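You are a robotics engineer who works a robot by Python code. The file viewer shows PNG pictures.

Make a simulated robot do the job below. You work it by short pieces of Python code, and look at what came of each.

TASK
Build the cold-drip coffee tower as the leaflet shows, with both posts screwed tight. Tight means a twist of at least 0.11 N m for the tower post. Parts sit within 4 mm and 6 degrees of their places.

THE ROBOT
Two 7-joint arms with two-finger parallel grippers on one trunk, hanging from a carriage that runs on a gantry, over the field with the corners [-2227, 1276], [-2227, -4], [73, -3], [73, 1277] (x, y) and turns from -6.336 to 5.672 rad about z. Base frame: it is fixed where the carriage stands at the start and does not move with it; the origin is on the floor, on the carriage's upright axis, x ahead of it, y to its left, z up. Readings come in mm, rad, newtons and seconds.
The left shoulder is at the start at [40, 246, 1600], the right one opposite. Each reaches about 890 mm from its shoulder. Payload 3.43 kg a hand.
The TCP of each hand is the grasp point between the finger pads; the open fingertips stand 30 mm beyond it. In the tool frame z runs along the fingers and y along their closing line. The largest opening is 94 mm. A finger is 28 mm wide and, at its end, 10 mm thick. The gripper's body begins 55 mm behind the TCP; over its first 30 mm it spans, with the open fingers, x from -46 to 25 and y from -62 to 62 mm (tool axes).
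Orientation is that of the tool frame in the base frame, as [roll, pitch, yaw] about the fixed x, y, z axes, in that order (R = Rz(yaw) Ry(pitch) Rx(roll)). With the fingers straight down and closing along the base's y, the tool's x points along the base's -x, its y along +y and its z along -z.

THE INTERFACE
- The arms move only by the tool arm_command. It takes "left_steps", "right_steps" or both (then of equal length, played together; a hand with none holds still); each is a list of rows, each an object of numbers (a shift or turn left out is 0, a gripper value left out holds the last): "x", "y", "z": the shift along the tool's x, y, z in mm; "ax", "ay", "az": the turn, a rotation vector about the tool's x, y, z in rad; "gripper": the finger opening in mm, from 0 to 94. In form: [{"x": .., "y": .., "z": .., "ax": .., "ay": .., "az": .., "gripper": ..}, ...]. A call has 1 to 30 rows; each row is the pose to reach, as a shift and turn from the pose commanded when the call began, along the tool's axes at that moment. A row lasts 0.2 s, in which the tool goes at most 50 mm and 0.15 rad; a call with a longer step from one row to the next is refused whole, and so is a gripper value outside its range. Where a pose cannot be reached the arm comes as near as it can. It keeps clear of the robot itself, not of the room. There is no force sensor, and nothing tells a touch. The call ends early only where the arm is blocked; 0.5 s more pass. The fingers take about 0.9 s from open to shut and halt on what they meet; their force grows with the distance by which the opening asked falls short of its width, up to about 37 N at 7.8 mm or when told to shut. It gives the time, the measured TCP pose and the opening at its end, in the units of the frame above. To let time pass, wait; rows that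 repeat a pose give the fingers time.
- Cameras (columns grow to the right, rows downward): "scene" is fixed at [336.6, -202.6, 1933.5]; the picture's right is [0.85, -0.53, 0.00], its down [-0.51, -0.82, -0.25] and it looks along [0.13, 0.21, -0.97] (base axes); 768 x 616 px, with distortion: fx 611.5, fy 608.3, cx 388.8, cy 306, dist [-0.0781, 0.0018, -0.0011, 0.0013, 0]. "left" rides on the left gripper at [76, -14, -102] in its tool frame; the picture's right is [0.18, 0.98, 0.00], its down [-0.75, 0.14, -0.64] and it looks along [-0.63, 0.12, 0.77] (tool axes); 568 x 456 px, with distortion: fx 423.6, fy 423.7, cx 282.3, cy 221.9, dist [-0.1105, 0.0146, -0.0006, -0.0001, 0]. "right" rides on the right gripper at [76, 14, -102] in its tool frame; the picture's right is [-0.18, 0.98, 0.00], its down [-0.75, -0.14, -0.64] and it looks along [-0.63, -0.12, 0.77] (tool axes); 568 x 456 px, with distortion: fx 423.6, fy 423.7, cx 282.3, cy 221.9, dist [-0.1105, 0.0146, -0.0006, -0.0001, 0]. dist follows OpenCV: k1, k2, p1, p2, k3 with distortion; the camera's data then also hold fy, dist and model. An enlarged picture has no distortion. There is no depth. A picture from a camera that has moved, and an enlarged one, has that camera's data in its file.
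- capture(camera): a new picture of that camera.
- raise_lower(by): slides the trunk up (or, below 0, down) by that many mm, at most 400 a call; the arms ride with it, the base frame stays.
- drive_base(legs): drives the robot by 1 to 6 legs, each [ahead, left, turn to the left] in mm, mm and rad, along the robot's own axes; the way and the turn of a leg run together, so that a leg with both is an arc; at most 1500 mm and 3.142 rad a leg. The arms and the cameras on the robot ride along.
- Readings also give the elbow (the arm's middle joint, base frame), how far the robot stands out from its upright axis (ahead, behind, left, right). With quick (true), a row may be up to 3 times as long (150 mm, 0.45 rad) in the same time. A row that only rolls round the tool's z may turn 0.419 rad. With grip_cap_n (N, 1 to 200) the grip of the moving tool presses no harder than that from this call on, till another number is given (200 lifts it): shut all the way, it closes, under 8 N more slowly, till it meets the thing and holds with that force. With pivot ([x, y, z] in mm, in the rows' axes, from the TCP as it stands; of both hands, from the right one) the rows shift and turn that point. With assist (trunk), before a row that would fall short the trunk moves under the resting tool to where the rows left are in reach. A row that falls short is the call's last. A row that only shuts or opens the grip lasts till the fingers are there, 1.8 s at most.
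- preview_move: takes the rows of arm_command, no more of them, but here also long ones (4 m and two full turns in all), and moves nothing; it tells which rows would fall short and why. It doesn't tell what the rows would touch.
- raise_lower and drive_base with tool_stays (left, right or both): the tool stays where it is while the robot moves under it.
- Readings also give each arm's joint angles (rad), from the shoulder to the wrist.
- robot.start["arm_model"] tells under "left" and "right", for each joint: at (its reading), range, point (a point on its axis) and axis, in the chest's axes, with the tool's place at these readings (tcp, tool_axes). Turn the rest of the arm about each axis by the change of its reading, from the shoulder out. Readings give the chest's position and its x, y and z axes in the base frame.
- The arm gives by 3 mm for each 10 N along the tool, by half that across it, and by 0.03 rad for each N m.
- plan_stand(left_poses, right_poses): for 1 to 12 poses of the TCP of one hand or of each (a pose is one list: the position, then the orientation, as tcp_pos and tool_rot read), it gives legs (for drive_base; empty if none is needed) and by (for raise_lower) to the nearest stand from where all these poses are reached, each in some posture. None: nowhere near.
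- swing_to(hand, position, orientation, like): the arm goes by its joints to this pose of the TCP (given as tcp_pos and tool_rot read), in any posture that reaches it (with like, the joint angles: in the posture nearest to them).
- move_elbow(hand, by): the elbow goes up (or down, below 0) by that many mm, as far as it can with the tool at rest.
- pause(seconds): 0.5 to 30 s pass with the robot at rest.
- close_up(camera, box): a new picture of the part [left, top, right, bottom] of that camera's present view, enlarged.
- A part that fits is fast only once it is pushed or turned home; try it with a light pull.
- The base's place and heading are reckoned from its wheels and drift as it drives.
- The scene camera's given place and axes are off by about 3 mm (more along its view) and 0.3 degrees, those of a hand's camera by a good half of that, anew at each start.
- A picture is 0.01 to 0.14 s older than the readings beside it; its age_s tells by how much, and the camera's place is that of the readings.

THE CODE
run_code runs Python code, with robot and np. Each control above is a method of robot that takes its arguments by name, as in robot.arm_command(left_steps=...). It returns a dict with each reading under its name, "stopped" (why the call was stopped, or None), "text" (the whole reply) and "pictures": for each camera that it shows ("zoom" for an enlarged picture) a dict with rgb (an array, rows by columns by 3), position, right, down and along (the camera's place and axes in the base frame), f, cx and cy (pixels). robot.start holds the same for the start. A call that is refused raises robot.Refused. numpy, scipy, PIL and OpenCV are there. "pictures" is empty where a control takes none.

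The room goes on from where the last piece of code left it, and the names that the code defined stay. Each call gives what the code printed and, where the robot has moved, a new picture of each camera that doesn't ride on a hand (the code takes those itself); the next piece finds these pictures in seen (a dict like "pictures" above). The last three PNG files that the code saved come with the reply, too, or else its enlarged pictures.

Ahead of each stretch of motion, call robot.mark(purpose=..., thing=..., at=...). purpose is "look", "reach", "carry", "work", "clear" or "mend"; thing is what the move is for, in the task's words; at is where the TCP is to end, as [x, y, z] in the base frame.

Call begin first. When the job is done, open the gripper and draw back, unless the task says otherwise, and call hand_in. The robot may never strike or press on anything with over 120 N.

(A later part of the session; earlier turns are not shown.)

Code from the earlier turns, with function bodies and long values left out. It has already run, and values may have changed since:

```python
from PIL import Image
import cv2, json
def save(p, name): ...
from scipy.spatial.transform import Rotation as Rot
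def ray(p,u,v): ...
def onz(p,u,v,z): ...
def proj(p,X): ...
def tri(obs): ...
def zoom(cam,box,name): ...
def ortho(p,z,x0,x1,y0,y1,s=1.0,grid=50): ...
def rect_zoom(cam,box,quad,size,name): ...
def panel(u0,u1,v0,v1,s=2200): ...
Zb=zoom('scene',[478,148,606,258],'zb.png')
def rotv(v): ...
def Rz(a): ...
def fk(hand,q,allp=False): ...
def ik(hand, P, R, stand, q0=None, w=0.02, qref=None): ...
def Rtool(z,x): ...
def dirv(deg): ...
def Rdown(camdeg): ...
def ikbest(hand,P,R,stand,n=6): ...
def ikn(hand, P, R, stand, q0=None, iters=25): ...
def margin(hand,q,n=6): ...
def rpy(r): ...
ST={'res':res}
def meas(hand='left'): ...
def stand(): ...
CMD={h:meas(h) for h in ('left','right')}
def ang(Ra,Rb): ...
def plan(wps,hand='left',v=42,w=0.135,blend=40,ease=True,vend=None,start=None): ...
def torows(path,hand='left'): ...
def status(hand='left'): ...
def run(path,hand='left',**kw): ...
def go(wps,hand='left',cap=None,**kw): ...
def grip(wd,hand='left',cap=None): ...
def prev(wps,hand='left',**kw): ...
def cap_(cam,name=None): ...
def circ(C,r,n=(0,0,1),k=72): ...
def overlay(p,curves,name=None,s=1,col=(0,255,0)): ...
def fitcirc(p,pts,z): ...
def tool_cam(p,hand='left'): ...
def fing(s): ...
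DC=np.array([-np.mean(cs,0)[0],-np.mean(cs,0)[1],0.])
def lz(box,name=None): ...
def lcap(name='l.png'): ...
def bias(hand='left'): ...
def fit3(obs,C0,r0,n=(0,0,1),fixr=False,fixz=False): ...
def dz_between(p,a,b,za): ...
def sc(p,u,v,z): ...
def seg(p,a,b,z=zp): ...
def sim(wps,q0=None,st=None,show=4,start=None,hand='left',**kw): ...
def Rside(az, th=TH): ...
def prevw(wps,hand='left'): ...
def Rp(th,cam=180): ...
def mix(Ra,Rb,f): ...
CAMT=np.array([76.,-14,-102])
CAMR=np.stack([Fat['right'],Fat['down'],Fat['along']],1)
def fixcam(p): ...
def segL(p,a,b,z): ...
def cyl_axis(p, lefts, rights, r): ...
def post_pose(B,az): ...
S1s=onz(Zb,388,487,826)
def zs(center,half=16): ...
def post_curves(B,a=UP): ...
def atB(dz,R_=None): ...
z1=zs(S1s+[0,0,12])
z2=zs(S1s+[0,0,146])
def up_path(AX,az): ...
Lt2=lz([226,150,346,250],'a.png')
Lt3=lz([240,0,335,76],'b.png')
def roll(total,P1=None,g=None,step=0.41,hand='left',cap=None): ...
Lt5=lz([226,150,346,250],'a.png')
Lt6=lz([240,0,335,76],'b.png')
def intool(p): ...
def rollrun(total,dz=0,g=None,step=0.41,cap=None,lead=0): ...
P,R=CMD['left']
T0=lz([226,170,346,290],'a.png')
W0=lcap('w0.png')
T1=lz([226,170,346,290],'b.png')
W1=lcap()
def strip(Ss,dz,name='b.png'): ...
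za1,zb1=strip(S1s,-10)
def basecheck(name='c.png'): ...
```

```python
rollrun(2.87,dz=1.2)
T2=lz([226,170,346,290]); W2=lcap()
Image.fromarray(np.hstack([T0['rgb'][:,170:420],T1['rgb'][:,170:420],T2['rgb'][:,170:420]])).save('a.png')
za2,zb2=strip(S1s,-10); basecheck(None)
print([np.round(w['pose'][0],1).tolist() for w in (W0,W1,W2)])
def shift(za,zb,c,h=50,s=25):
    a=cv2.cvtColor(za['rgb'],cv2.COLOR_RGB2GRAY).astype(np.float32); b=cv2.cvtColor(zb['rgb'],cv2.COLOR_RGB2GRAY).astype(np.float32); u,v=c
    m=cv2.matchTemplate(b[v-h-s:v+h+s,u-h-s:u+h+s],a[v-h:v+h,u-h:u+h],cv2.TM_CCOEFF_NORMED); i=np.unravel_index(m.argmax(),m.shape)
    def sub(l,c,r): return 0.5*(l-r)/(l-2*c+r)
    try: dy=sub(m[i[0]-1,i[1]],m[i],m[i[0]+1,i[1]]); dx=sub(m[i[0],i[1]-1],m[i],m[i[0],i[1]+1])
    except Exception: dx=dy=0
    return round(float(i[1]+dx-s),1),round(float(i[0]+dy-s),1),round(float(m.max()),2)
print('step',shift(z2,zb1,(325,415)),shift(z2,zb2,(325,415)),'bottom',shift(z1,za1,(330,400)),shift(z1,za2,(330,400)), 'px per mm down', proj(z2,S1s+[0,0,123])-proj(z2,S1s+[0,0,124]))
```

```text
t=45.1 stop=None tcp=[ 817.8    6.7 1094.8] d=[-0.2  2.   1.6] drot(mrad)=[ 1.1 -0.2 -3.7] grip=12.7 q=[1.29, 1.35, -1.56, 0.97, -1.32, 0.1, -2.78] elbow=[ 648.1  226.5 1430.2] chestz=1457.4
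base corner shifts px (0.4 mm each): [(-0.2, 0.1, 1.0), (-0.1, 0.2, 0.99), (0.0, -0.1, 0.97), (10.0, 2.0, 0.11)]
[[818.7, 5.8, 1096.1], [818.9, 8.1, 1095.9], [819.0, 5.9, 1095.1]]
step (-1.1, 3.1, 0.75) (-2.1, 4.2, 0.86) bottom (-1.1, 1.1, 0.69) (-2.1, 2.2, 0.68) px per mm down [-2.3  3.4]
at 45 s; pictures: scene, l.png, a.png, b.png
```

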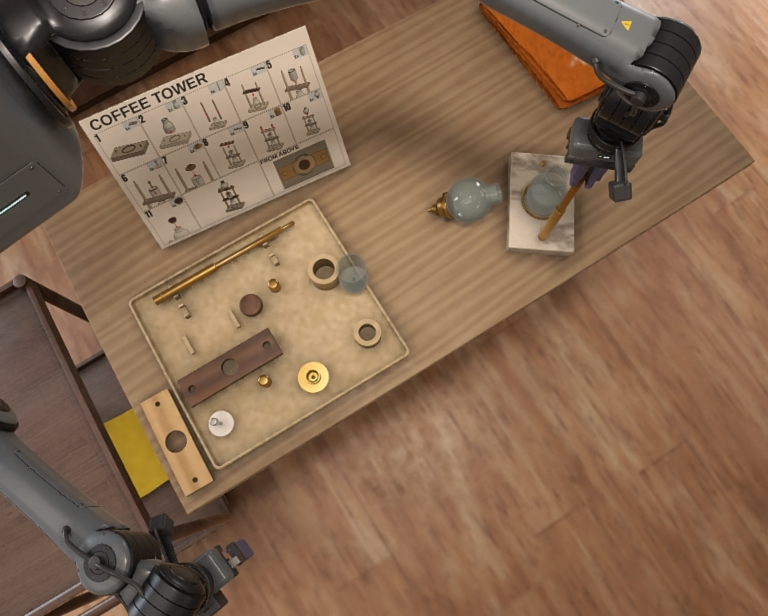

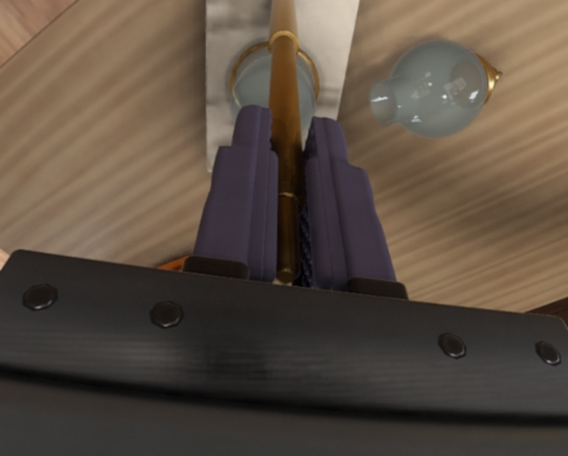

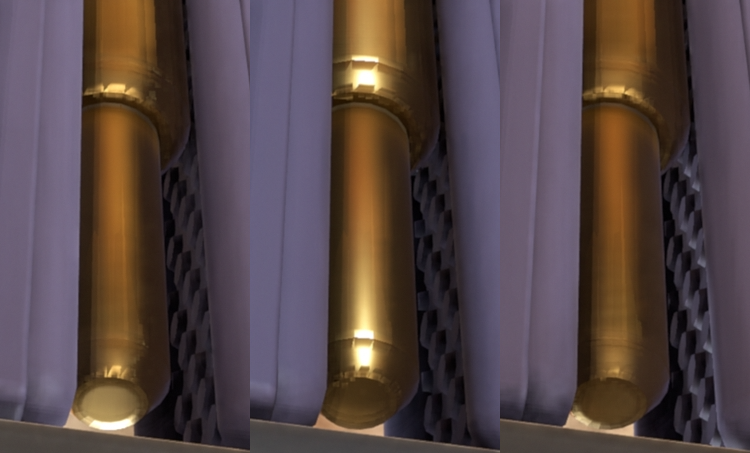

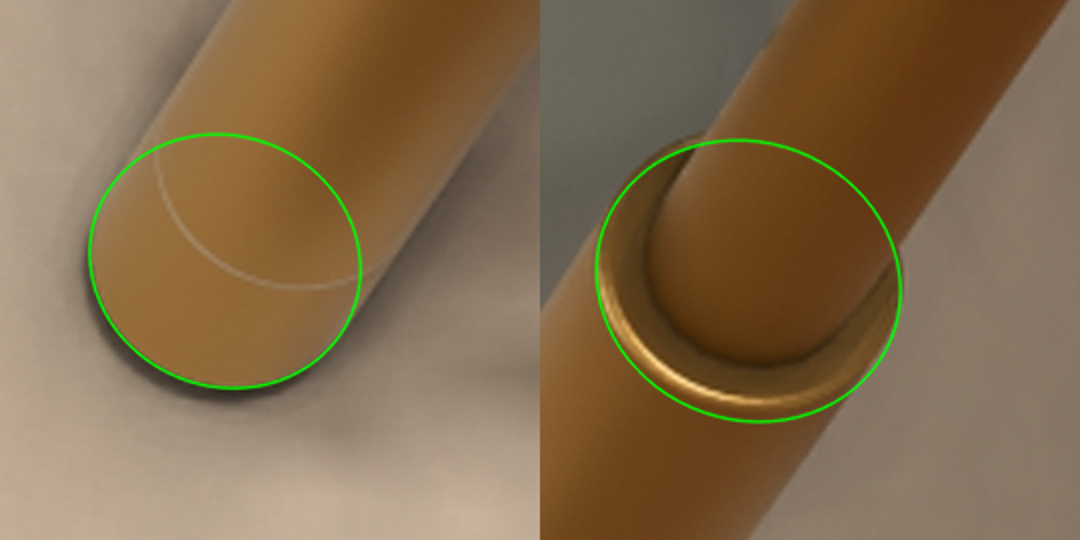

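```python
def stroke(A=5.6,dz=1.6,cap=25,op=22):
    n=14; rows=[dict(gripper=op)]+[dict(az=-A*(i+1)/n) for i in range(n)]+[dict(az=-A,gripper=0)]+[dict(az=-A+A*(i+1)/n,z=dz*(i+1)/n) for i in range(n)]
    P0,R0_=CMD['left']; r=robot.arm_command(left_steps=rows,grip_cap_n=cap); ST['res']=r
    CMD['left']=(P0+R0_[:,2]*dz,R0_); status()
    if r['stopped']: print(r['text']); raise RuntimeError('stopped')
stroke()
T3=lz([226,170,346,290]); W3=lcap()
za3,zb3=strip(S1s,-10); basecheck(None)
print('step',shift(zb2,zb3,(325,415)),'bottom',shift(za2,za3,(330,400)),W3['pose'][0])
Image.fromarray(np.hstack([T2['rgb'][:,170:420],T3['rgb'][:,170:420]])).save('a.png')
```

```text
t=52.9 stop=None tcp=[ 818.3    6.4 1090.4] d=[ 0.3  1.7 -1.2] drot(mrad)=[-2.6  0.1 -1.7] grip=12.8 q=[1.26, 1.34, -1.54, 0.96, -1.31, 0.1, -2.78] elbow=[ 648.3  226.6 1430.2] chestz=1461.0
base corner shifts px (0.4 mm each): [(-0.3, 0.1, 1.0), (-0.1, 0.3, 0.98), (-0.1, -0.2, 0.96), (10.0, 10.0, 0.13)]
step (-3.5, 4.3, 0.99) bottom (-1.8, 2.1, 0.96) [ 818.6    5.9 1091.1]
at 53 s; pictures: scene, l.png, b.png, a.png
```

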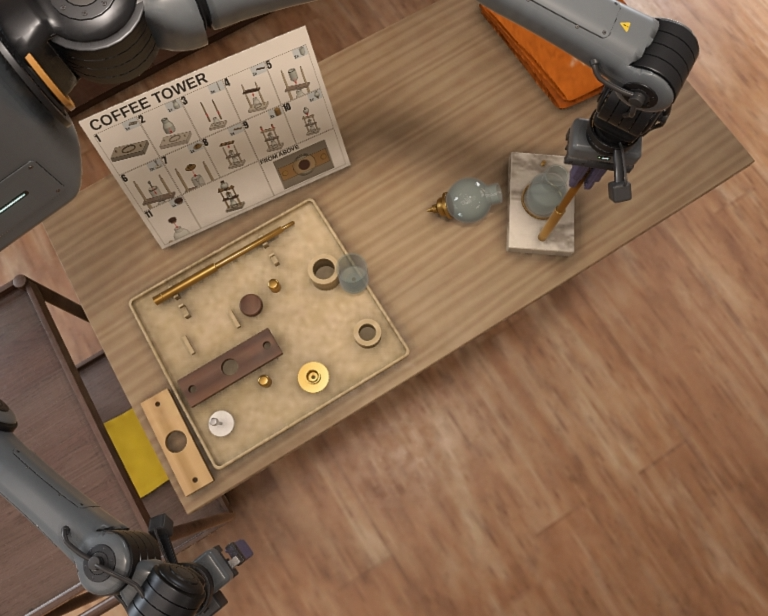

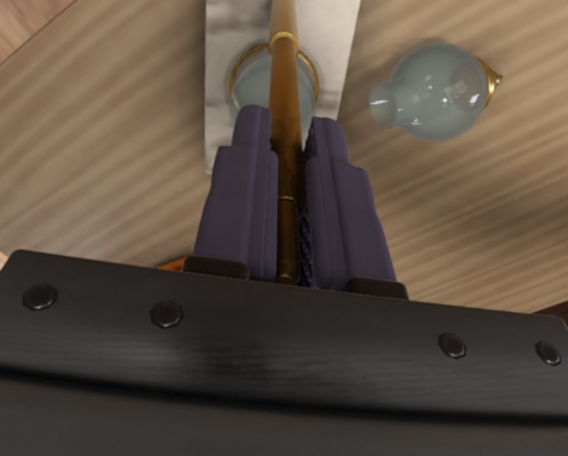

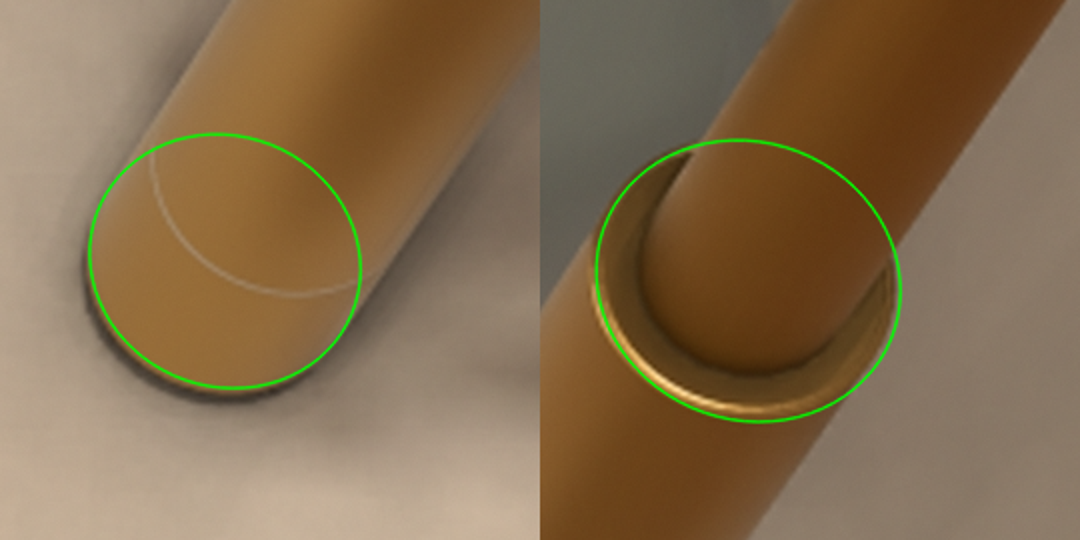

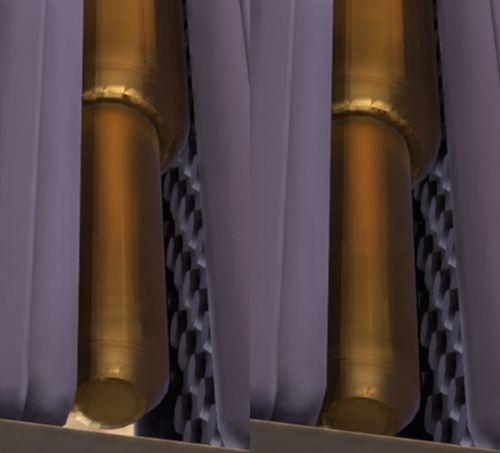

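```python
stroke(dz=1.3)
T4=lz([226,170,346,290]); W4=lcap()
za4,zb4=strip(S1s,-14); basecheck(None)
print('step',shift(zb3,zb4,(322,420)),'bottom',shift(za3,za4,(330,400)),W4['pose'][0])
Image.fromarray(np.hstack([T3['rgb'][:,170:420],T4['rgb'][:,170:420]])).save('a.png')
```

```text
t=61.0 stop=None tcp=[ 816.9    6.2 1089.5] d=[-1.1  1.5 -0.8] drot(mrad)=[-2.6  0.1 -1.7] grip=12.8 q=[1.31, 1.34, -1.61, 0.97, -1.3, 0.12, -2.77] elbow=[ 647.   224.6 1430.9] chestz=1459.2
base corner shifts px (0.4 mm each): [(-0.2, 0.1, 1.0), (-0.1, 0.3, 0.99), (0.1, -0.0, 0.98), (-6.4, -9.9, 0.09)]
step (-2.7, 3.0, 0.98) bottom (-1.5, 1.8, 0.96) [ 818.2    5.9 1090.5]
at 61 s; pictures: scene, l.png, b.png, a.png
```

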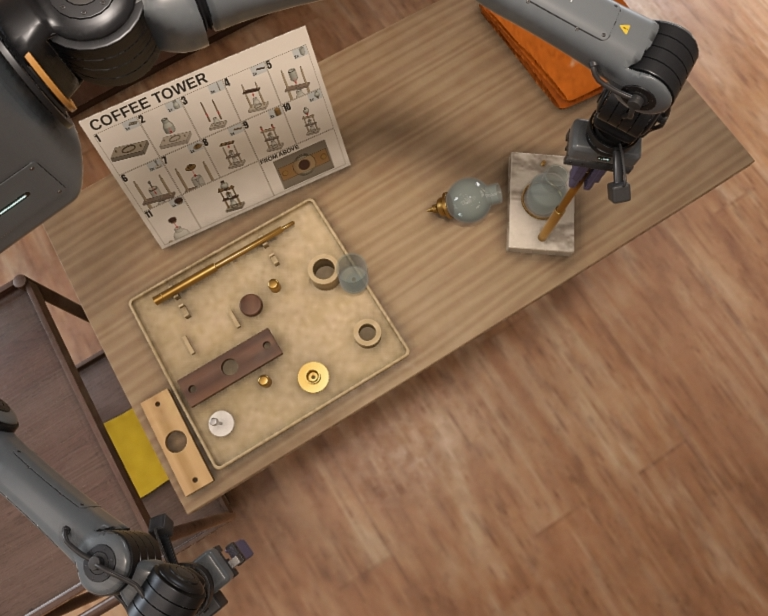

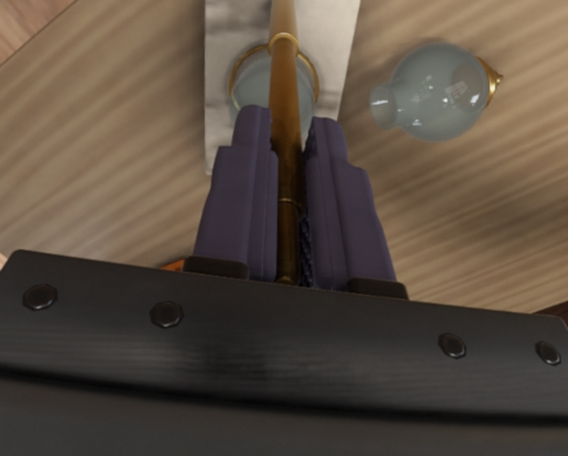

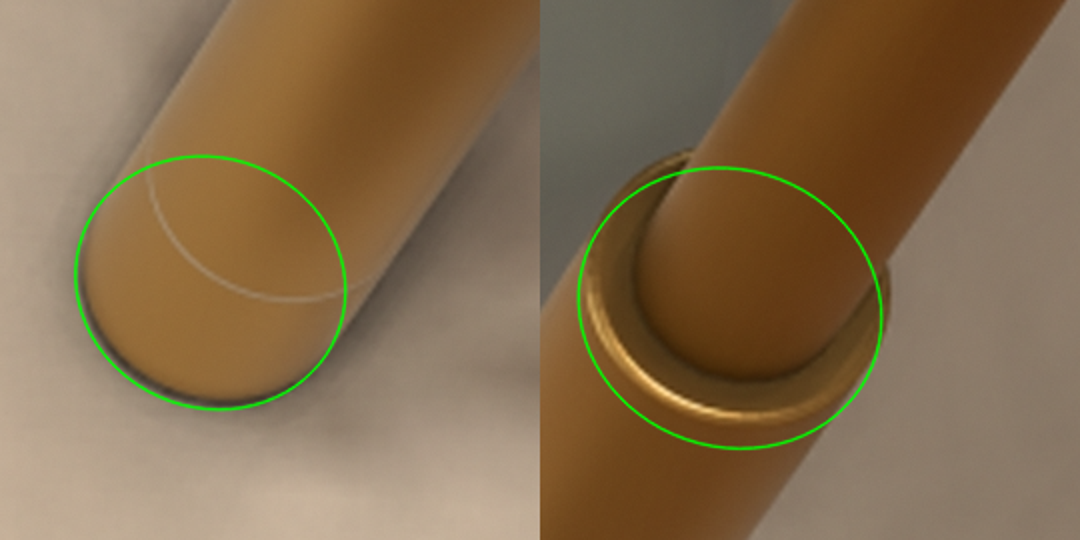

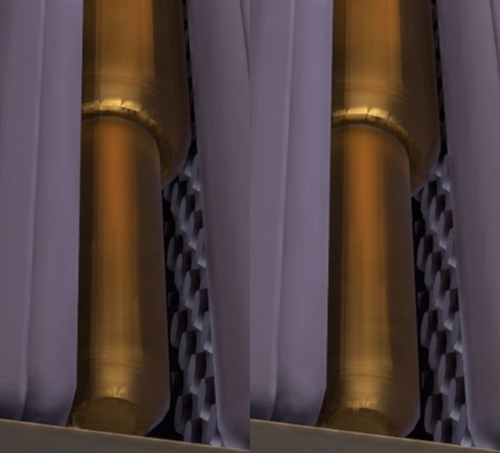

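```python
def rewind(A=5.6,turn=2.8,dz=0.6,cap=25,op=22):
    n=14; m=int(np.ceil(turn/0.4))
    rows=[dict(gripper=op)]+[dict(az=-A*(i+1)/n) for i in range(n)]+[dict(az=-A,gripper=0)]+[dict(az=-A+turn*(i+1)/m,z=dz*(i+1)/m) for i in range(m)]
    P0,R0_=CMD['left']; r=robot.arm_command(left_steps=rows,grip_cap_n=cap); ST['res']=r
    CMD['left']=(P0+R0_[:,2]*dz,R0_@rotv([0,0,-A+turn])); status()
    if r['stopped']: print(r['text']); raise RuntimeError('stopped')
rewind()
T5=lz([226,170,346,290]); W5=lcap()
za5,zb5=strip(S1s,-14); basecheck(None)
print('step',shift(zb4,zb5,(320,423)),'bottom',shift(za4,za5,(330,400)),W5['pose'][0],ST['res']['left_joint angles'])
```

```text
t=68.0 stop=None tcp=[ 818.6    6.7 1090.1] d=[0.6 2.  0.4] drot(mrad)=[0.5 0.3 2.3] grip=12.7 q=[1.11, 1.33, -1.32, 0.94, -1.35, 0.03, -0.01] elbow=[ 651.3  228.9 1418.6] chestz=1460.0
base corner shifts px (0.4 mm each): [(-0.2, 0.0, 1.0), (-0.2, 0.3, 1.0), (-0.0, -0.1, 0.97), (4.0, 10.0, 0.62)]
step (-1.8, 2.8, 0.95) bottom (-0.6, 0.7, 0.96) [ 819.2    7.2 1090.4] [1.112, 1.332, -1.316, 0.935, -1.353, 0.03, -0.012]
at 68 s; pictures: scene, l.png, b.png
```

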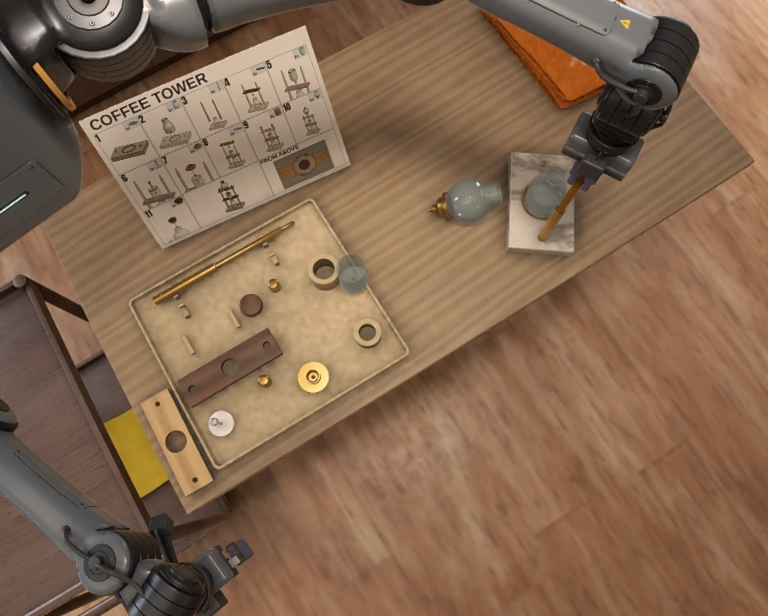

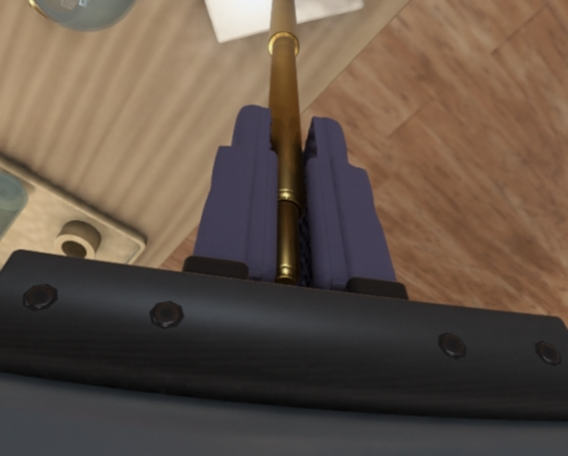

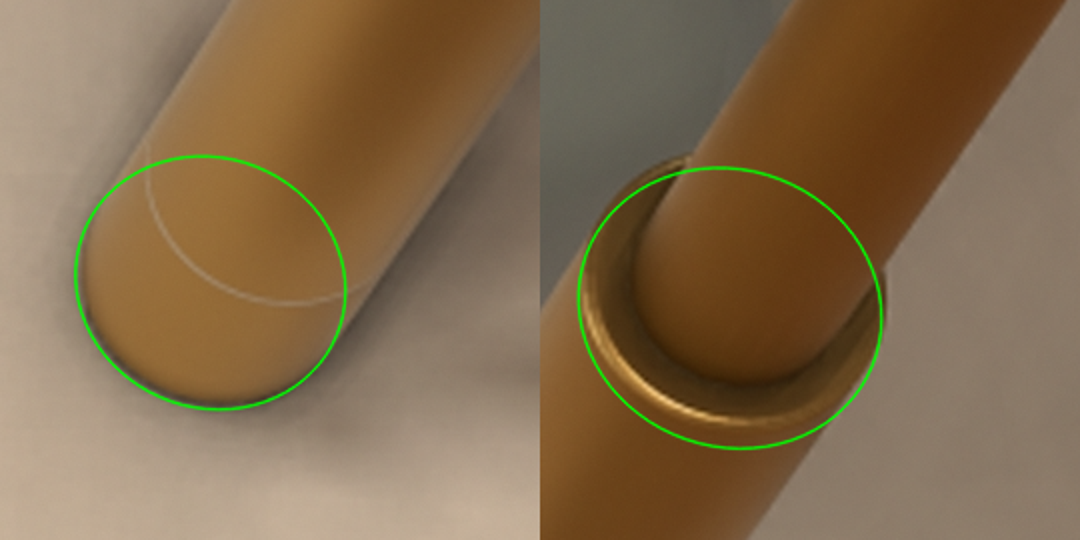

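```python
rollrun(1.2,dz=0.2,step=0.3)
T6=lz([226,170,346,290]); W6=lcap()
za6,zb6=strip(S1s,-14); basecheck(None)
print('step',shift(zb5,zb6,(320,423)),'bottom',shift(za5,za6,(330,400)),W6['pose'][0],ST['res']['left_joint angles'])
Image.fromarray(np.hstack([T5['rgb'][:,170:420],T6['rgb'][:,170:420]])).save('a.png')
def camlag(W,Rc):
    Rm=np.stack([W['right'],W['down'],W['along']],1)@CAMR.T; return Rot.from_matrix(Rm@Rc.T).as_rotvec()*1000
print(camlag(W6,CMD['left'][1]))
```

```text
t=69.3 stop=None tcp=[ 818.6    6.3 1089.9] d=[0.6 1.6 0.4] drot(mrad)=[-1.9  0.2 -3.7] grip=12.7 q=[1.17, 1.34, -1.41, 0.94, -1.34, 0.06, -1.2] elbow=[ 647.5  228.3 1421.7] chestz=1460.1
base corner shifts px (0.4 mm each): [(-0.2, 0.1, 1.0), (-0.2, 0.2, 0.99), (0.1, -0.1, 0.97), (-5.0, 10.0, 0.62)]
step (-0.5, -0.2, 0.99) bottom (-0.4, 0.3, 0.98) [ 819.5    5.9 1090.3] [1.171, 1.335, -1.407, 0.942, -1.335, 0.058, -1.204]
[ 1.6 -0.  -0.8]
at 69 s; pictures: scene, l.png, b.png, a.png
```

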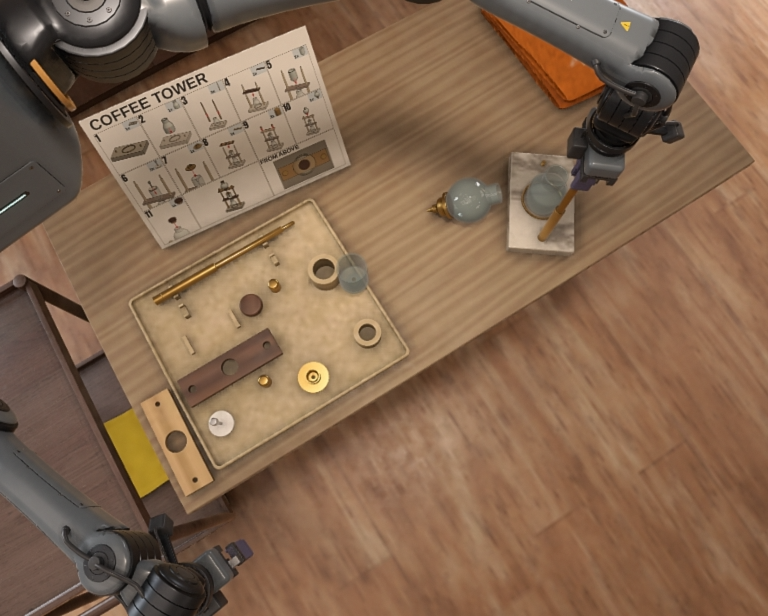

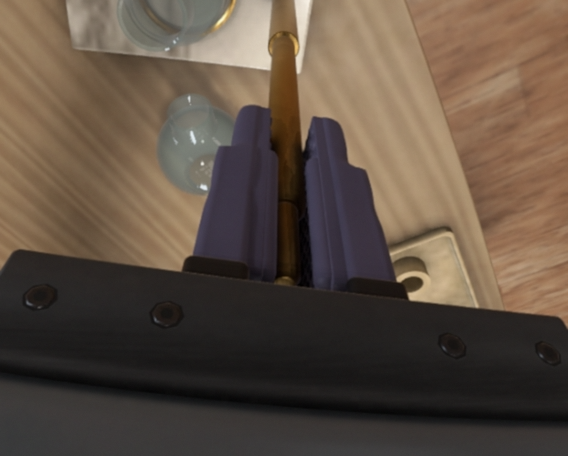

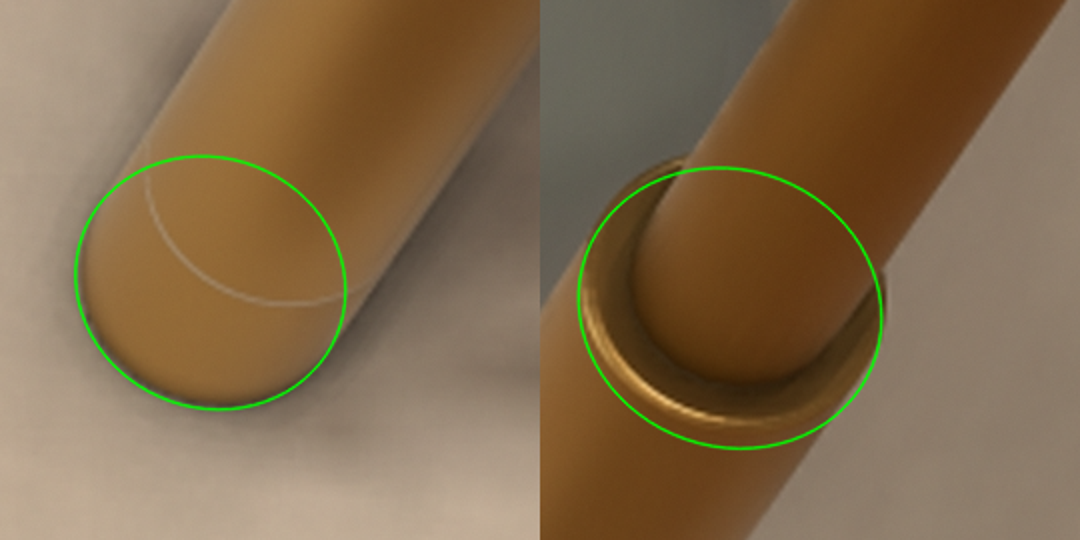

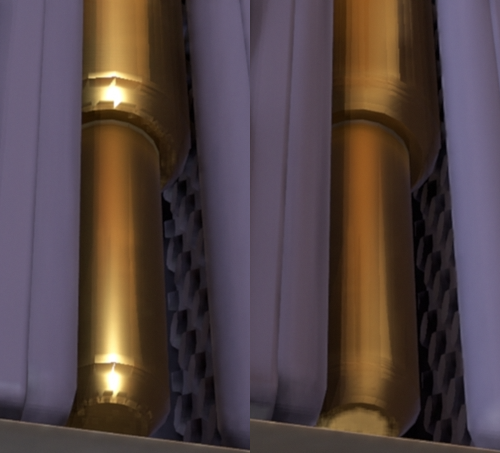

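```python
def facets():
    a=lz([240,165,335,241]); b=lz([240,10,335,86]); c=zs(S_cur+[0,0,122],20); return a,b,c
S_cur=S1s
F0=facets()
rollrun(0.13,dz=0)
F1=facets(); print(camlag(F1[0],CMD['left'][1]))
def enh(im,g=0.6): return (255*(im/255.)**g).astype(np.uint8)
def showf(Fs):
    Image.fromarray(np.vstack([cv2.resize(enh(F[0]['rgb'][150:290,200:380]),None,fx=3,fy=3,interpolation=cv2.INTER_CUBIC) for F in Fs])).save('a.png')
    Image.fromarray(np.vstack([cv2.resize(enh(F[1]['rgb'][110:250,170:350]),None,fx=3,fy=3,interpolation=cv2.INTER_CUBIC) for F in Fs])).save('b.png')
    Image.fromarray(np.vstack([cv2.resize(enh(F[2]['rgb'][240:380,290:470]),None,fx=3,fy=3,interpolation=cv2.INTER_CUBIC) for F in Fs])).save('c.png')
showf([F0,F1])
```

```text
t=69.8 stop=None tcp=[ 818.6    6.3 1089.9] d=[0.6 1.6 0.4] drot(mrad)=[1.1 0.3 2.3] grip=12.7 q=[1.18, 1.34, -1.42, 0.94, -1.33, 0.06, -1.33] elbow=[ 647.5  228.3 1421.7] chestz=1460.1
[1.  0.6 1.3]
at 70 s; pictures: scene, a.png, b.png, c.png
```

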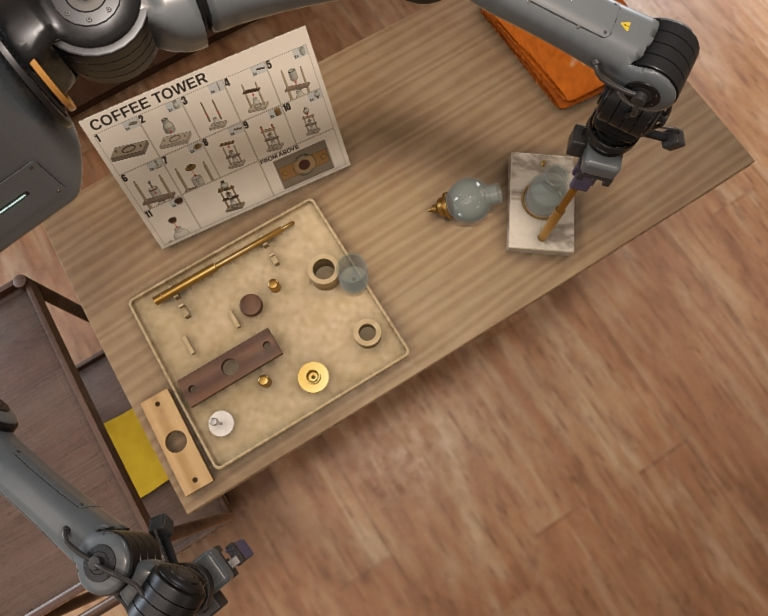

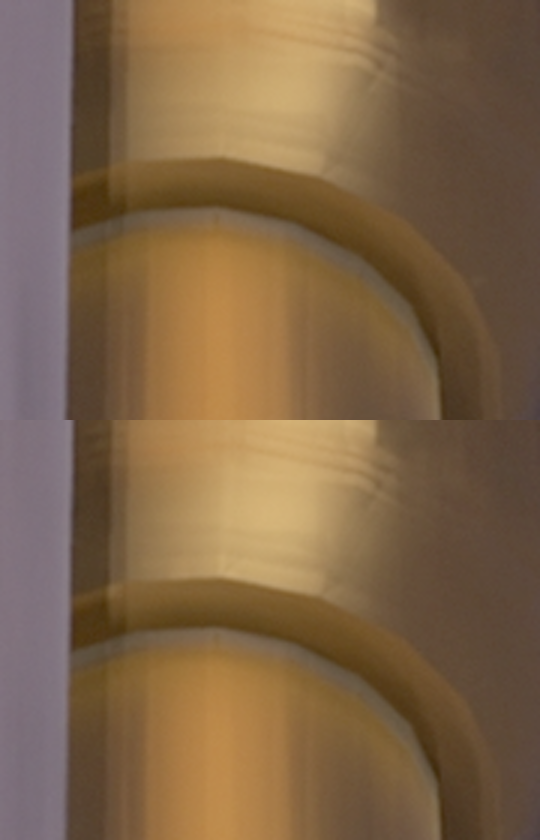

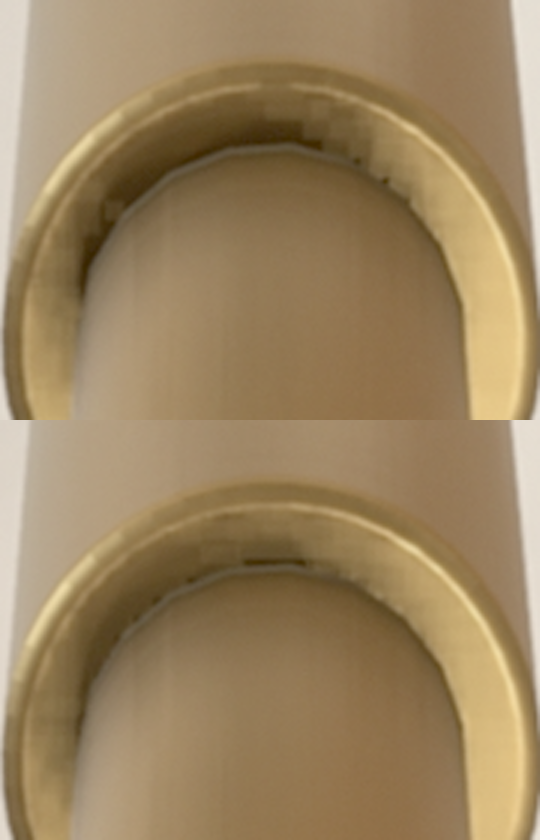

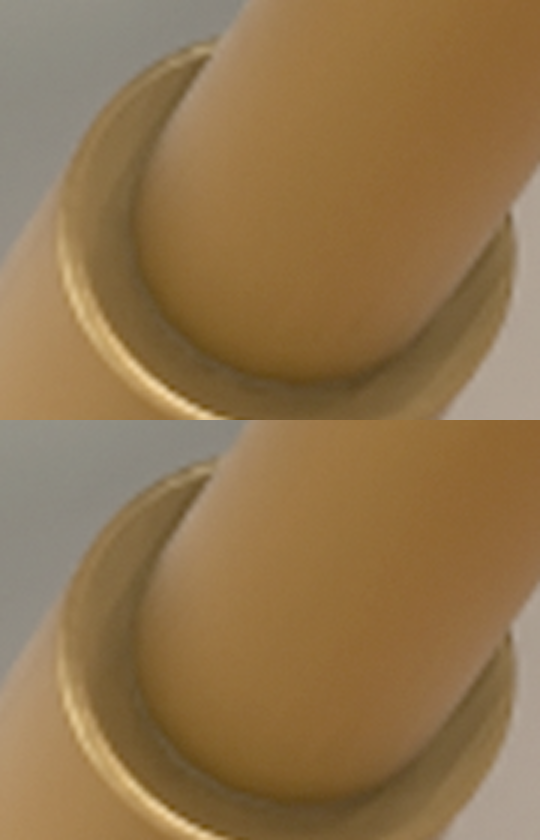

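```python
rollrun(1.2,dz=0.1,step=0.3)
F2=facets(); print(camlag(F2[0],CMD['left'][1]))
rollrun(0.13,dz=0)
F3=facets(); print(camlag(F3[0],CMD['left'][1]))
za7,zb7=strip(S1s,-14); basecheck(None)
print('step',shift(zb6,zb7,(320,423)),'bottom',shift(za6,za7,(330,400)))
def showf(Fs):
    Image.fromarray(np.vstack([np.hstack([cv2.resize(enh(F[0]['rgb'][150:260,200:380]),None,fx=3,fy=3,interpolation=cv2.INTER_CUBIC),cv2.resize(enh(F[1]['rgb'][110:220,170:350]),None,fx=3,fy=3,interpolation=cv2.INTER_CUBIC)]) for F in Fs])).save('a.png')
showf([F1,F2,F3])
```

```text
t=71.1 stop=None tcp=[ 818.2    6.3 1089.6] d=[0.2 1.6 0.2] drot(mrad)=[ 0.3  0.5 -2.7] grip=12.7 q=[1.24, 1.34, -1.51, 0.96, -1.31, 0.09, -2.51] elbow=[ 650.7  225.9 1428.4] chestz=1460.1
[-1.  -0.2 -1.7]
t=71.6 stop=None tcp=[ 818.2    6.3 1089.6] d=[0.2 1.6 0.2] drot(mrad)=[-0.3 -0.5 -0.7] grip=12.7 q=[1.25, 1.34, -1.52, 0.96, -1.31, 0.09, -2.64] elbow=[ 650.7  225.2 1425.7] chestz=1460.1
[-1.   0.6  1.9]
base corner shifts px (0.4 mm each): [(-0.2, 0.1, 1.0), (-0.1, 0.3, 0.99), (0.0, -0.0, 0.98), (-9.6, -8.0, 0.15)]
step (-1.2, 0.1, 0.94) bottom (-0.4, 0.2, 0.97)
at 72 s; pictures: scene, b.png, a.png
```

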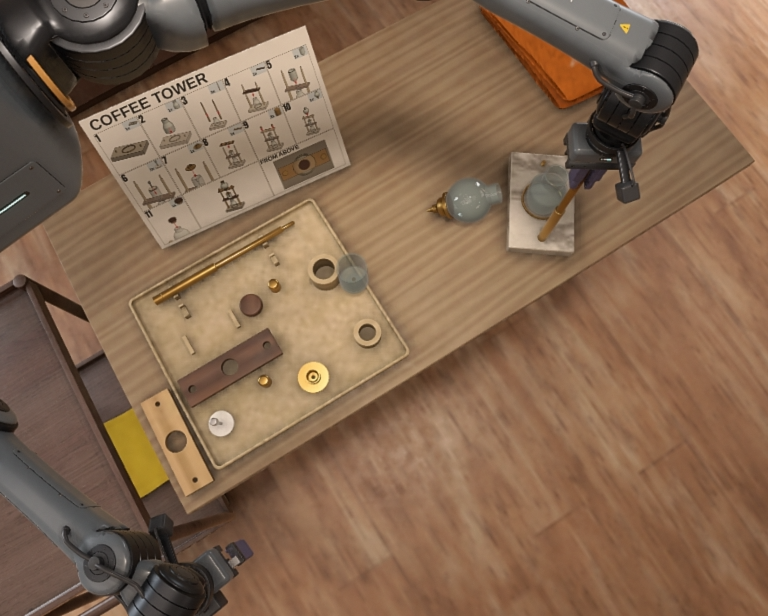

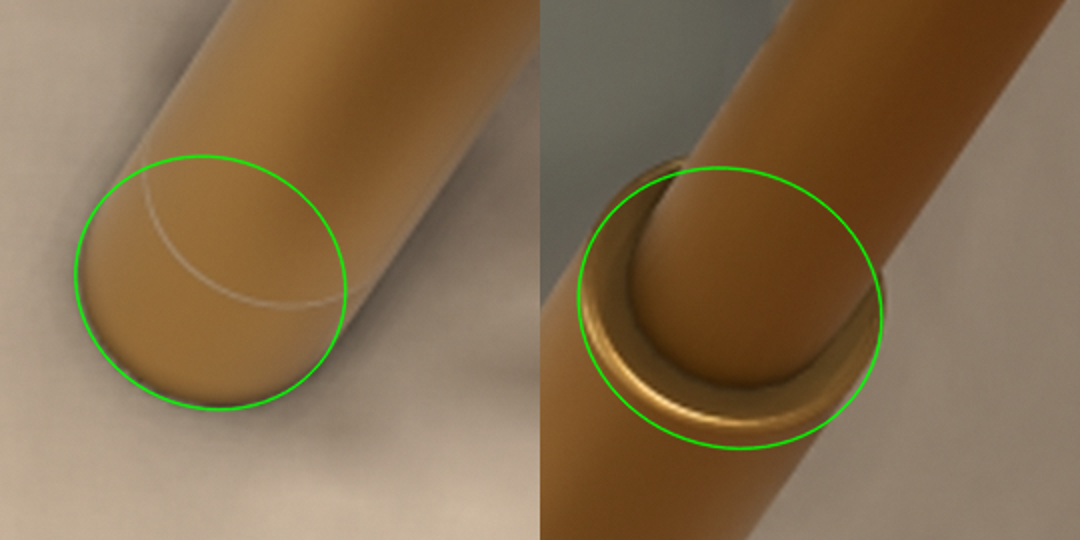

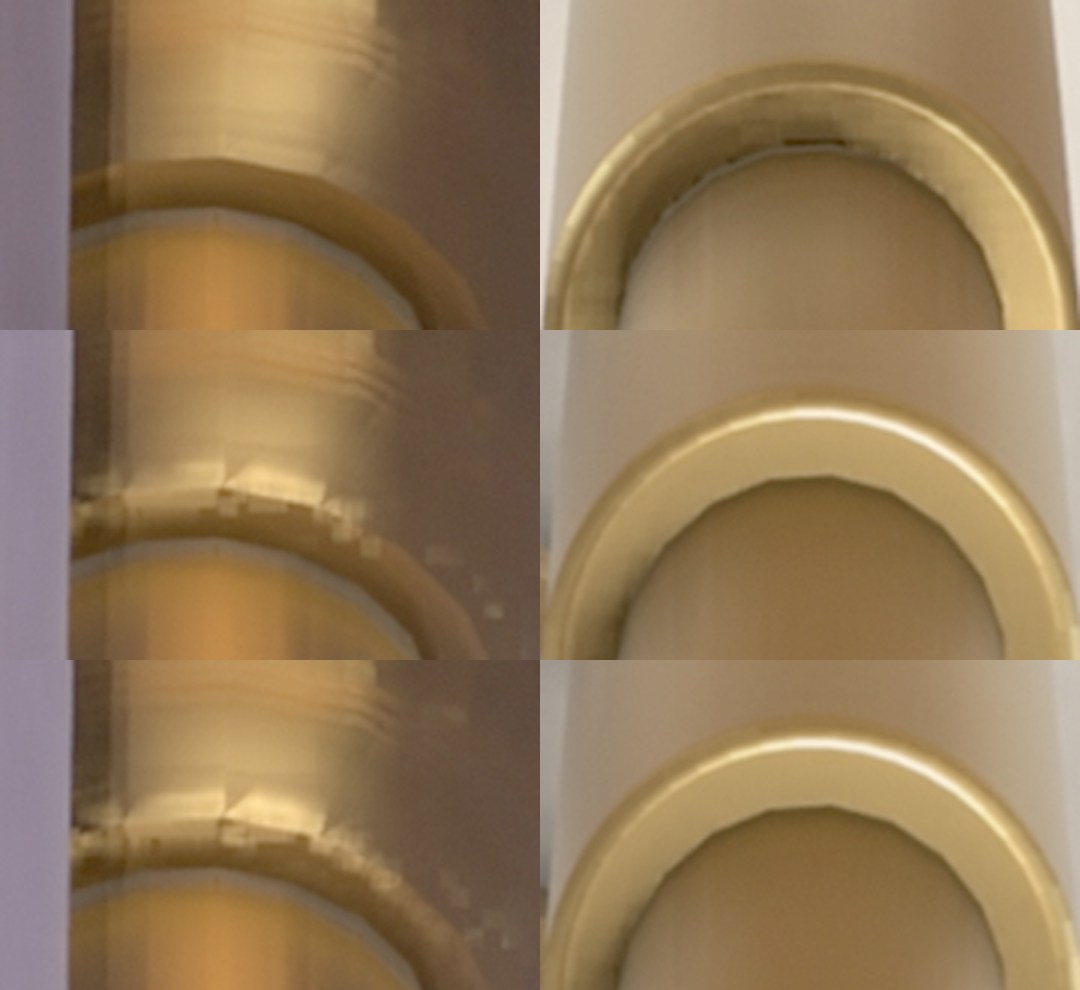

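```python
rewind(A=5.45,turn=0,dz=0)
F4=facets()
rollrun(2.6,dz=0.5)
F5=facets(); print(camlag(F5[0],CMD['left'][1]))
za8,zb8=strip(S1s,-14); basecheck(None)
print('step',shift(zb7,zb8,(320,423)),'bottom',shift(za7,za8,(330,400)))
showf([F4,F5])
```

```text
t=76.7 stop=None tcp=[ 818.5    6.6 1089.8] d=[0.5 1.9 0.4] drot(mrad)=[ 1.4  1.2 -0.5] grip=12.8 q=[0.93, 1.31, -1.03, 0.9, -1.41, -0.07, 2.72] elbow=[ 646.2  226.6 1405.9] chestz=1460.3
t=78.5 stop=None tcp=[ 818.     5.6 1087.9] d=[-0.   0.9 -1. ] drot(mrad)=[-1.9 -0.3  2.3] grip=12.6 q=[1.05, 1.33, -1.23, 0.92, -1.37, 0.0, 0.16] elbow=[ 649.8  225.6 1410. ] chestz=1460.3
[ 2.8 -0.7  4. ]
base corner shifts px (0.4 mm each): [(-0.2, 0.1, 1.0), (-0.1, 0.3, 0.99), (-0.1, -0.1, 0.97), (10.0, -5.0, 0.2)]
step (-0.1, 2.0, 0.97) bottom (-0.4, 1.0, 0.96)
at 79 s; pictures: scene, b.png, a.png
```

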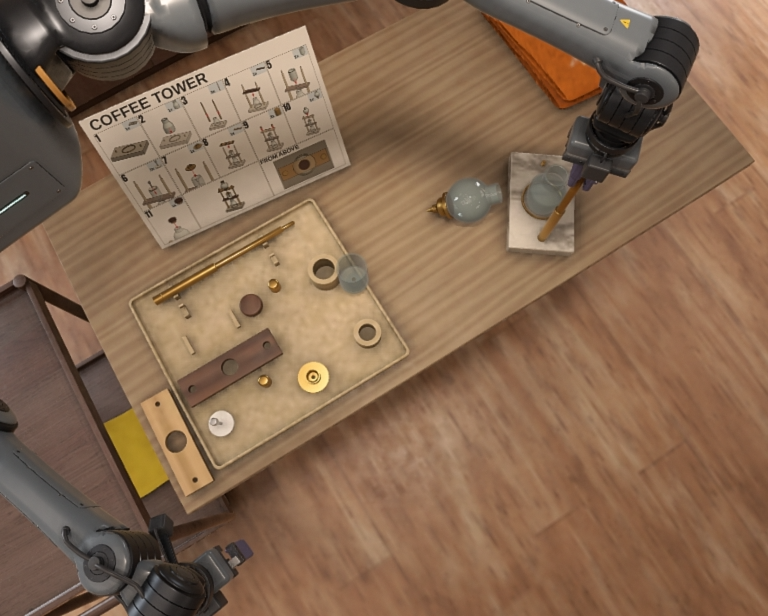

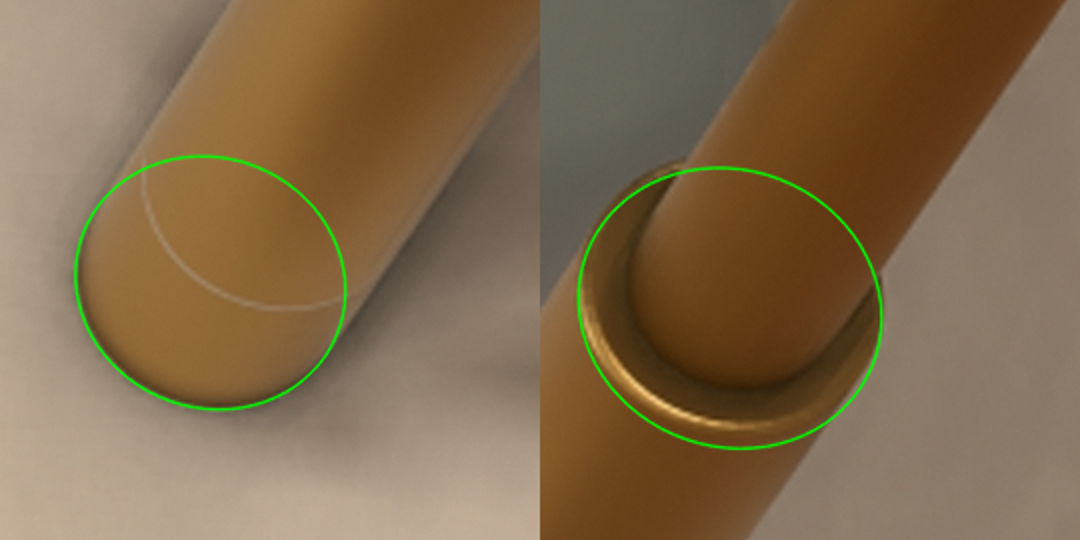

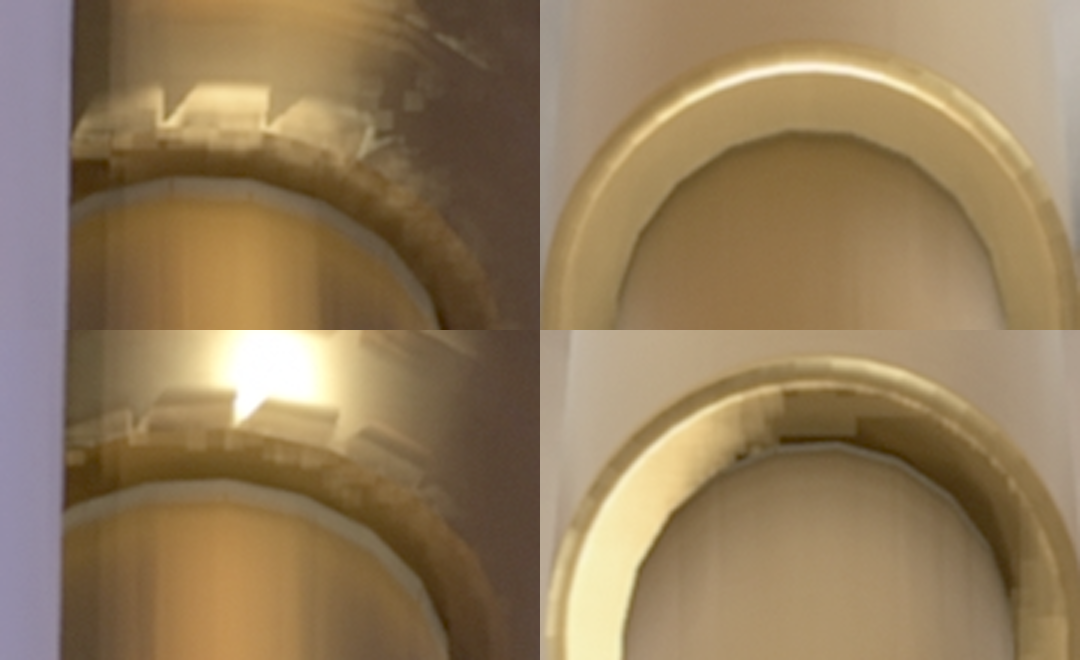

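```python
grip(0,cap=200)
F6=facets()
rollrun(0.55,dz=0,step=0.2)
F7=facets(); print(camlag(F7[0],CMD['left'][1]))
rollrun(0.13,dz=0)
F8=facets(); print(camlag(F8[0],CMD['left'][1]))
basecheck(None); showf([F6,F7,F8])
```

```text
t=79.2 stop=None tcp=[ 818.2    5.6 1087.9] d=[ 0.2  0.9 -1. ] drot(mrad)=[-0.2  1.1  2.3] grip=12.6 q=[1.06, 1.32, -1.23, 0.92, -1.37, 0.0, 0.16] elbow=[ 649.7  227.3 1413.5] chestz=1460.3
t=80.2 stop=None tcp=[ 818.1    5.9 1087.8] d=[ 0.1  1.2 -1.1] drot(mrad)=[0.6 0.1 9.3] grip=12.6 q=[1.08, 1.33, -1.28, 0.93, -1.36, 0.02, -0.37] elbow=[ 646.8  226.5 1415.1] chestz=1460.3
[ 0.2 -2.2  7.5]
t=80.8 stop=None tcp=[ 818.     6.  1087.8] d=[-0.   1.3 -1.1] drot(mrad)=[-0.6 -0.   6.3] grip=12.6 q=[1.09, 1.33, -1.28, 0.93, -1.36, 0.02, -0.5] elbow=[ 649.1  229.  1417. ] chestz=1460.3
[ 2.7 -1.3  6.2]
base corner shifts px (0.4 mm each): [(-0.3, 0.1, 1.0), (-0.2, 0.3, 0.99), (-0.1, -0.1, 0.97), (-9.6, -0.3, 0.12)]
at 81 s; pictures: scene, a.png
```

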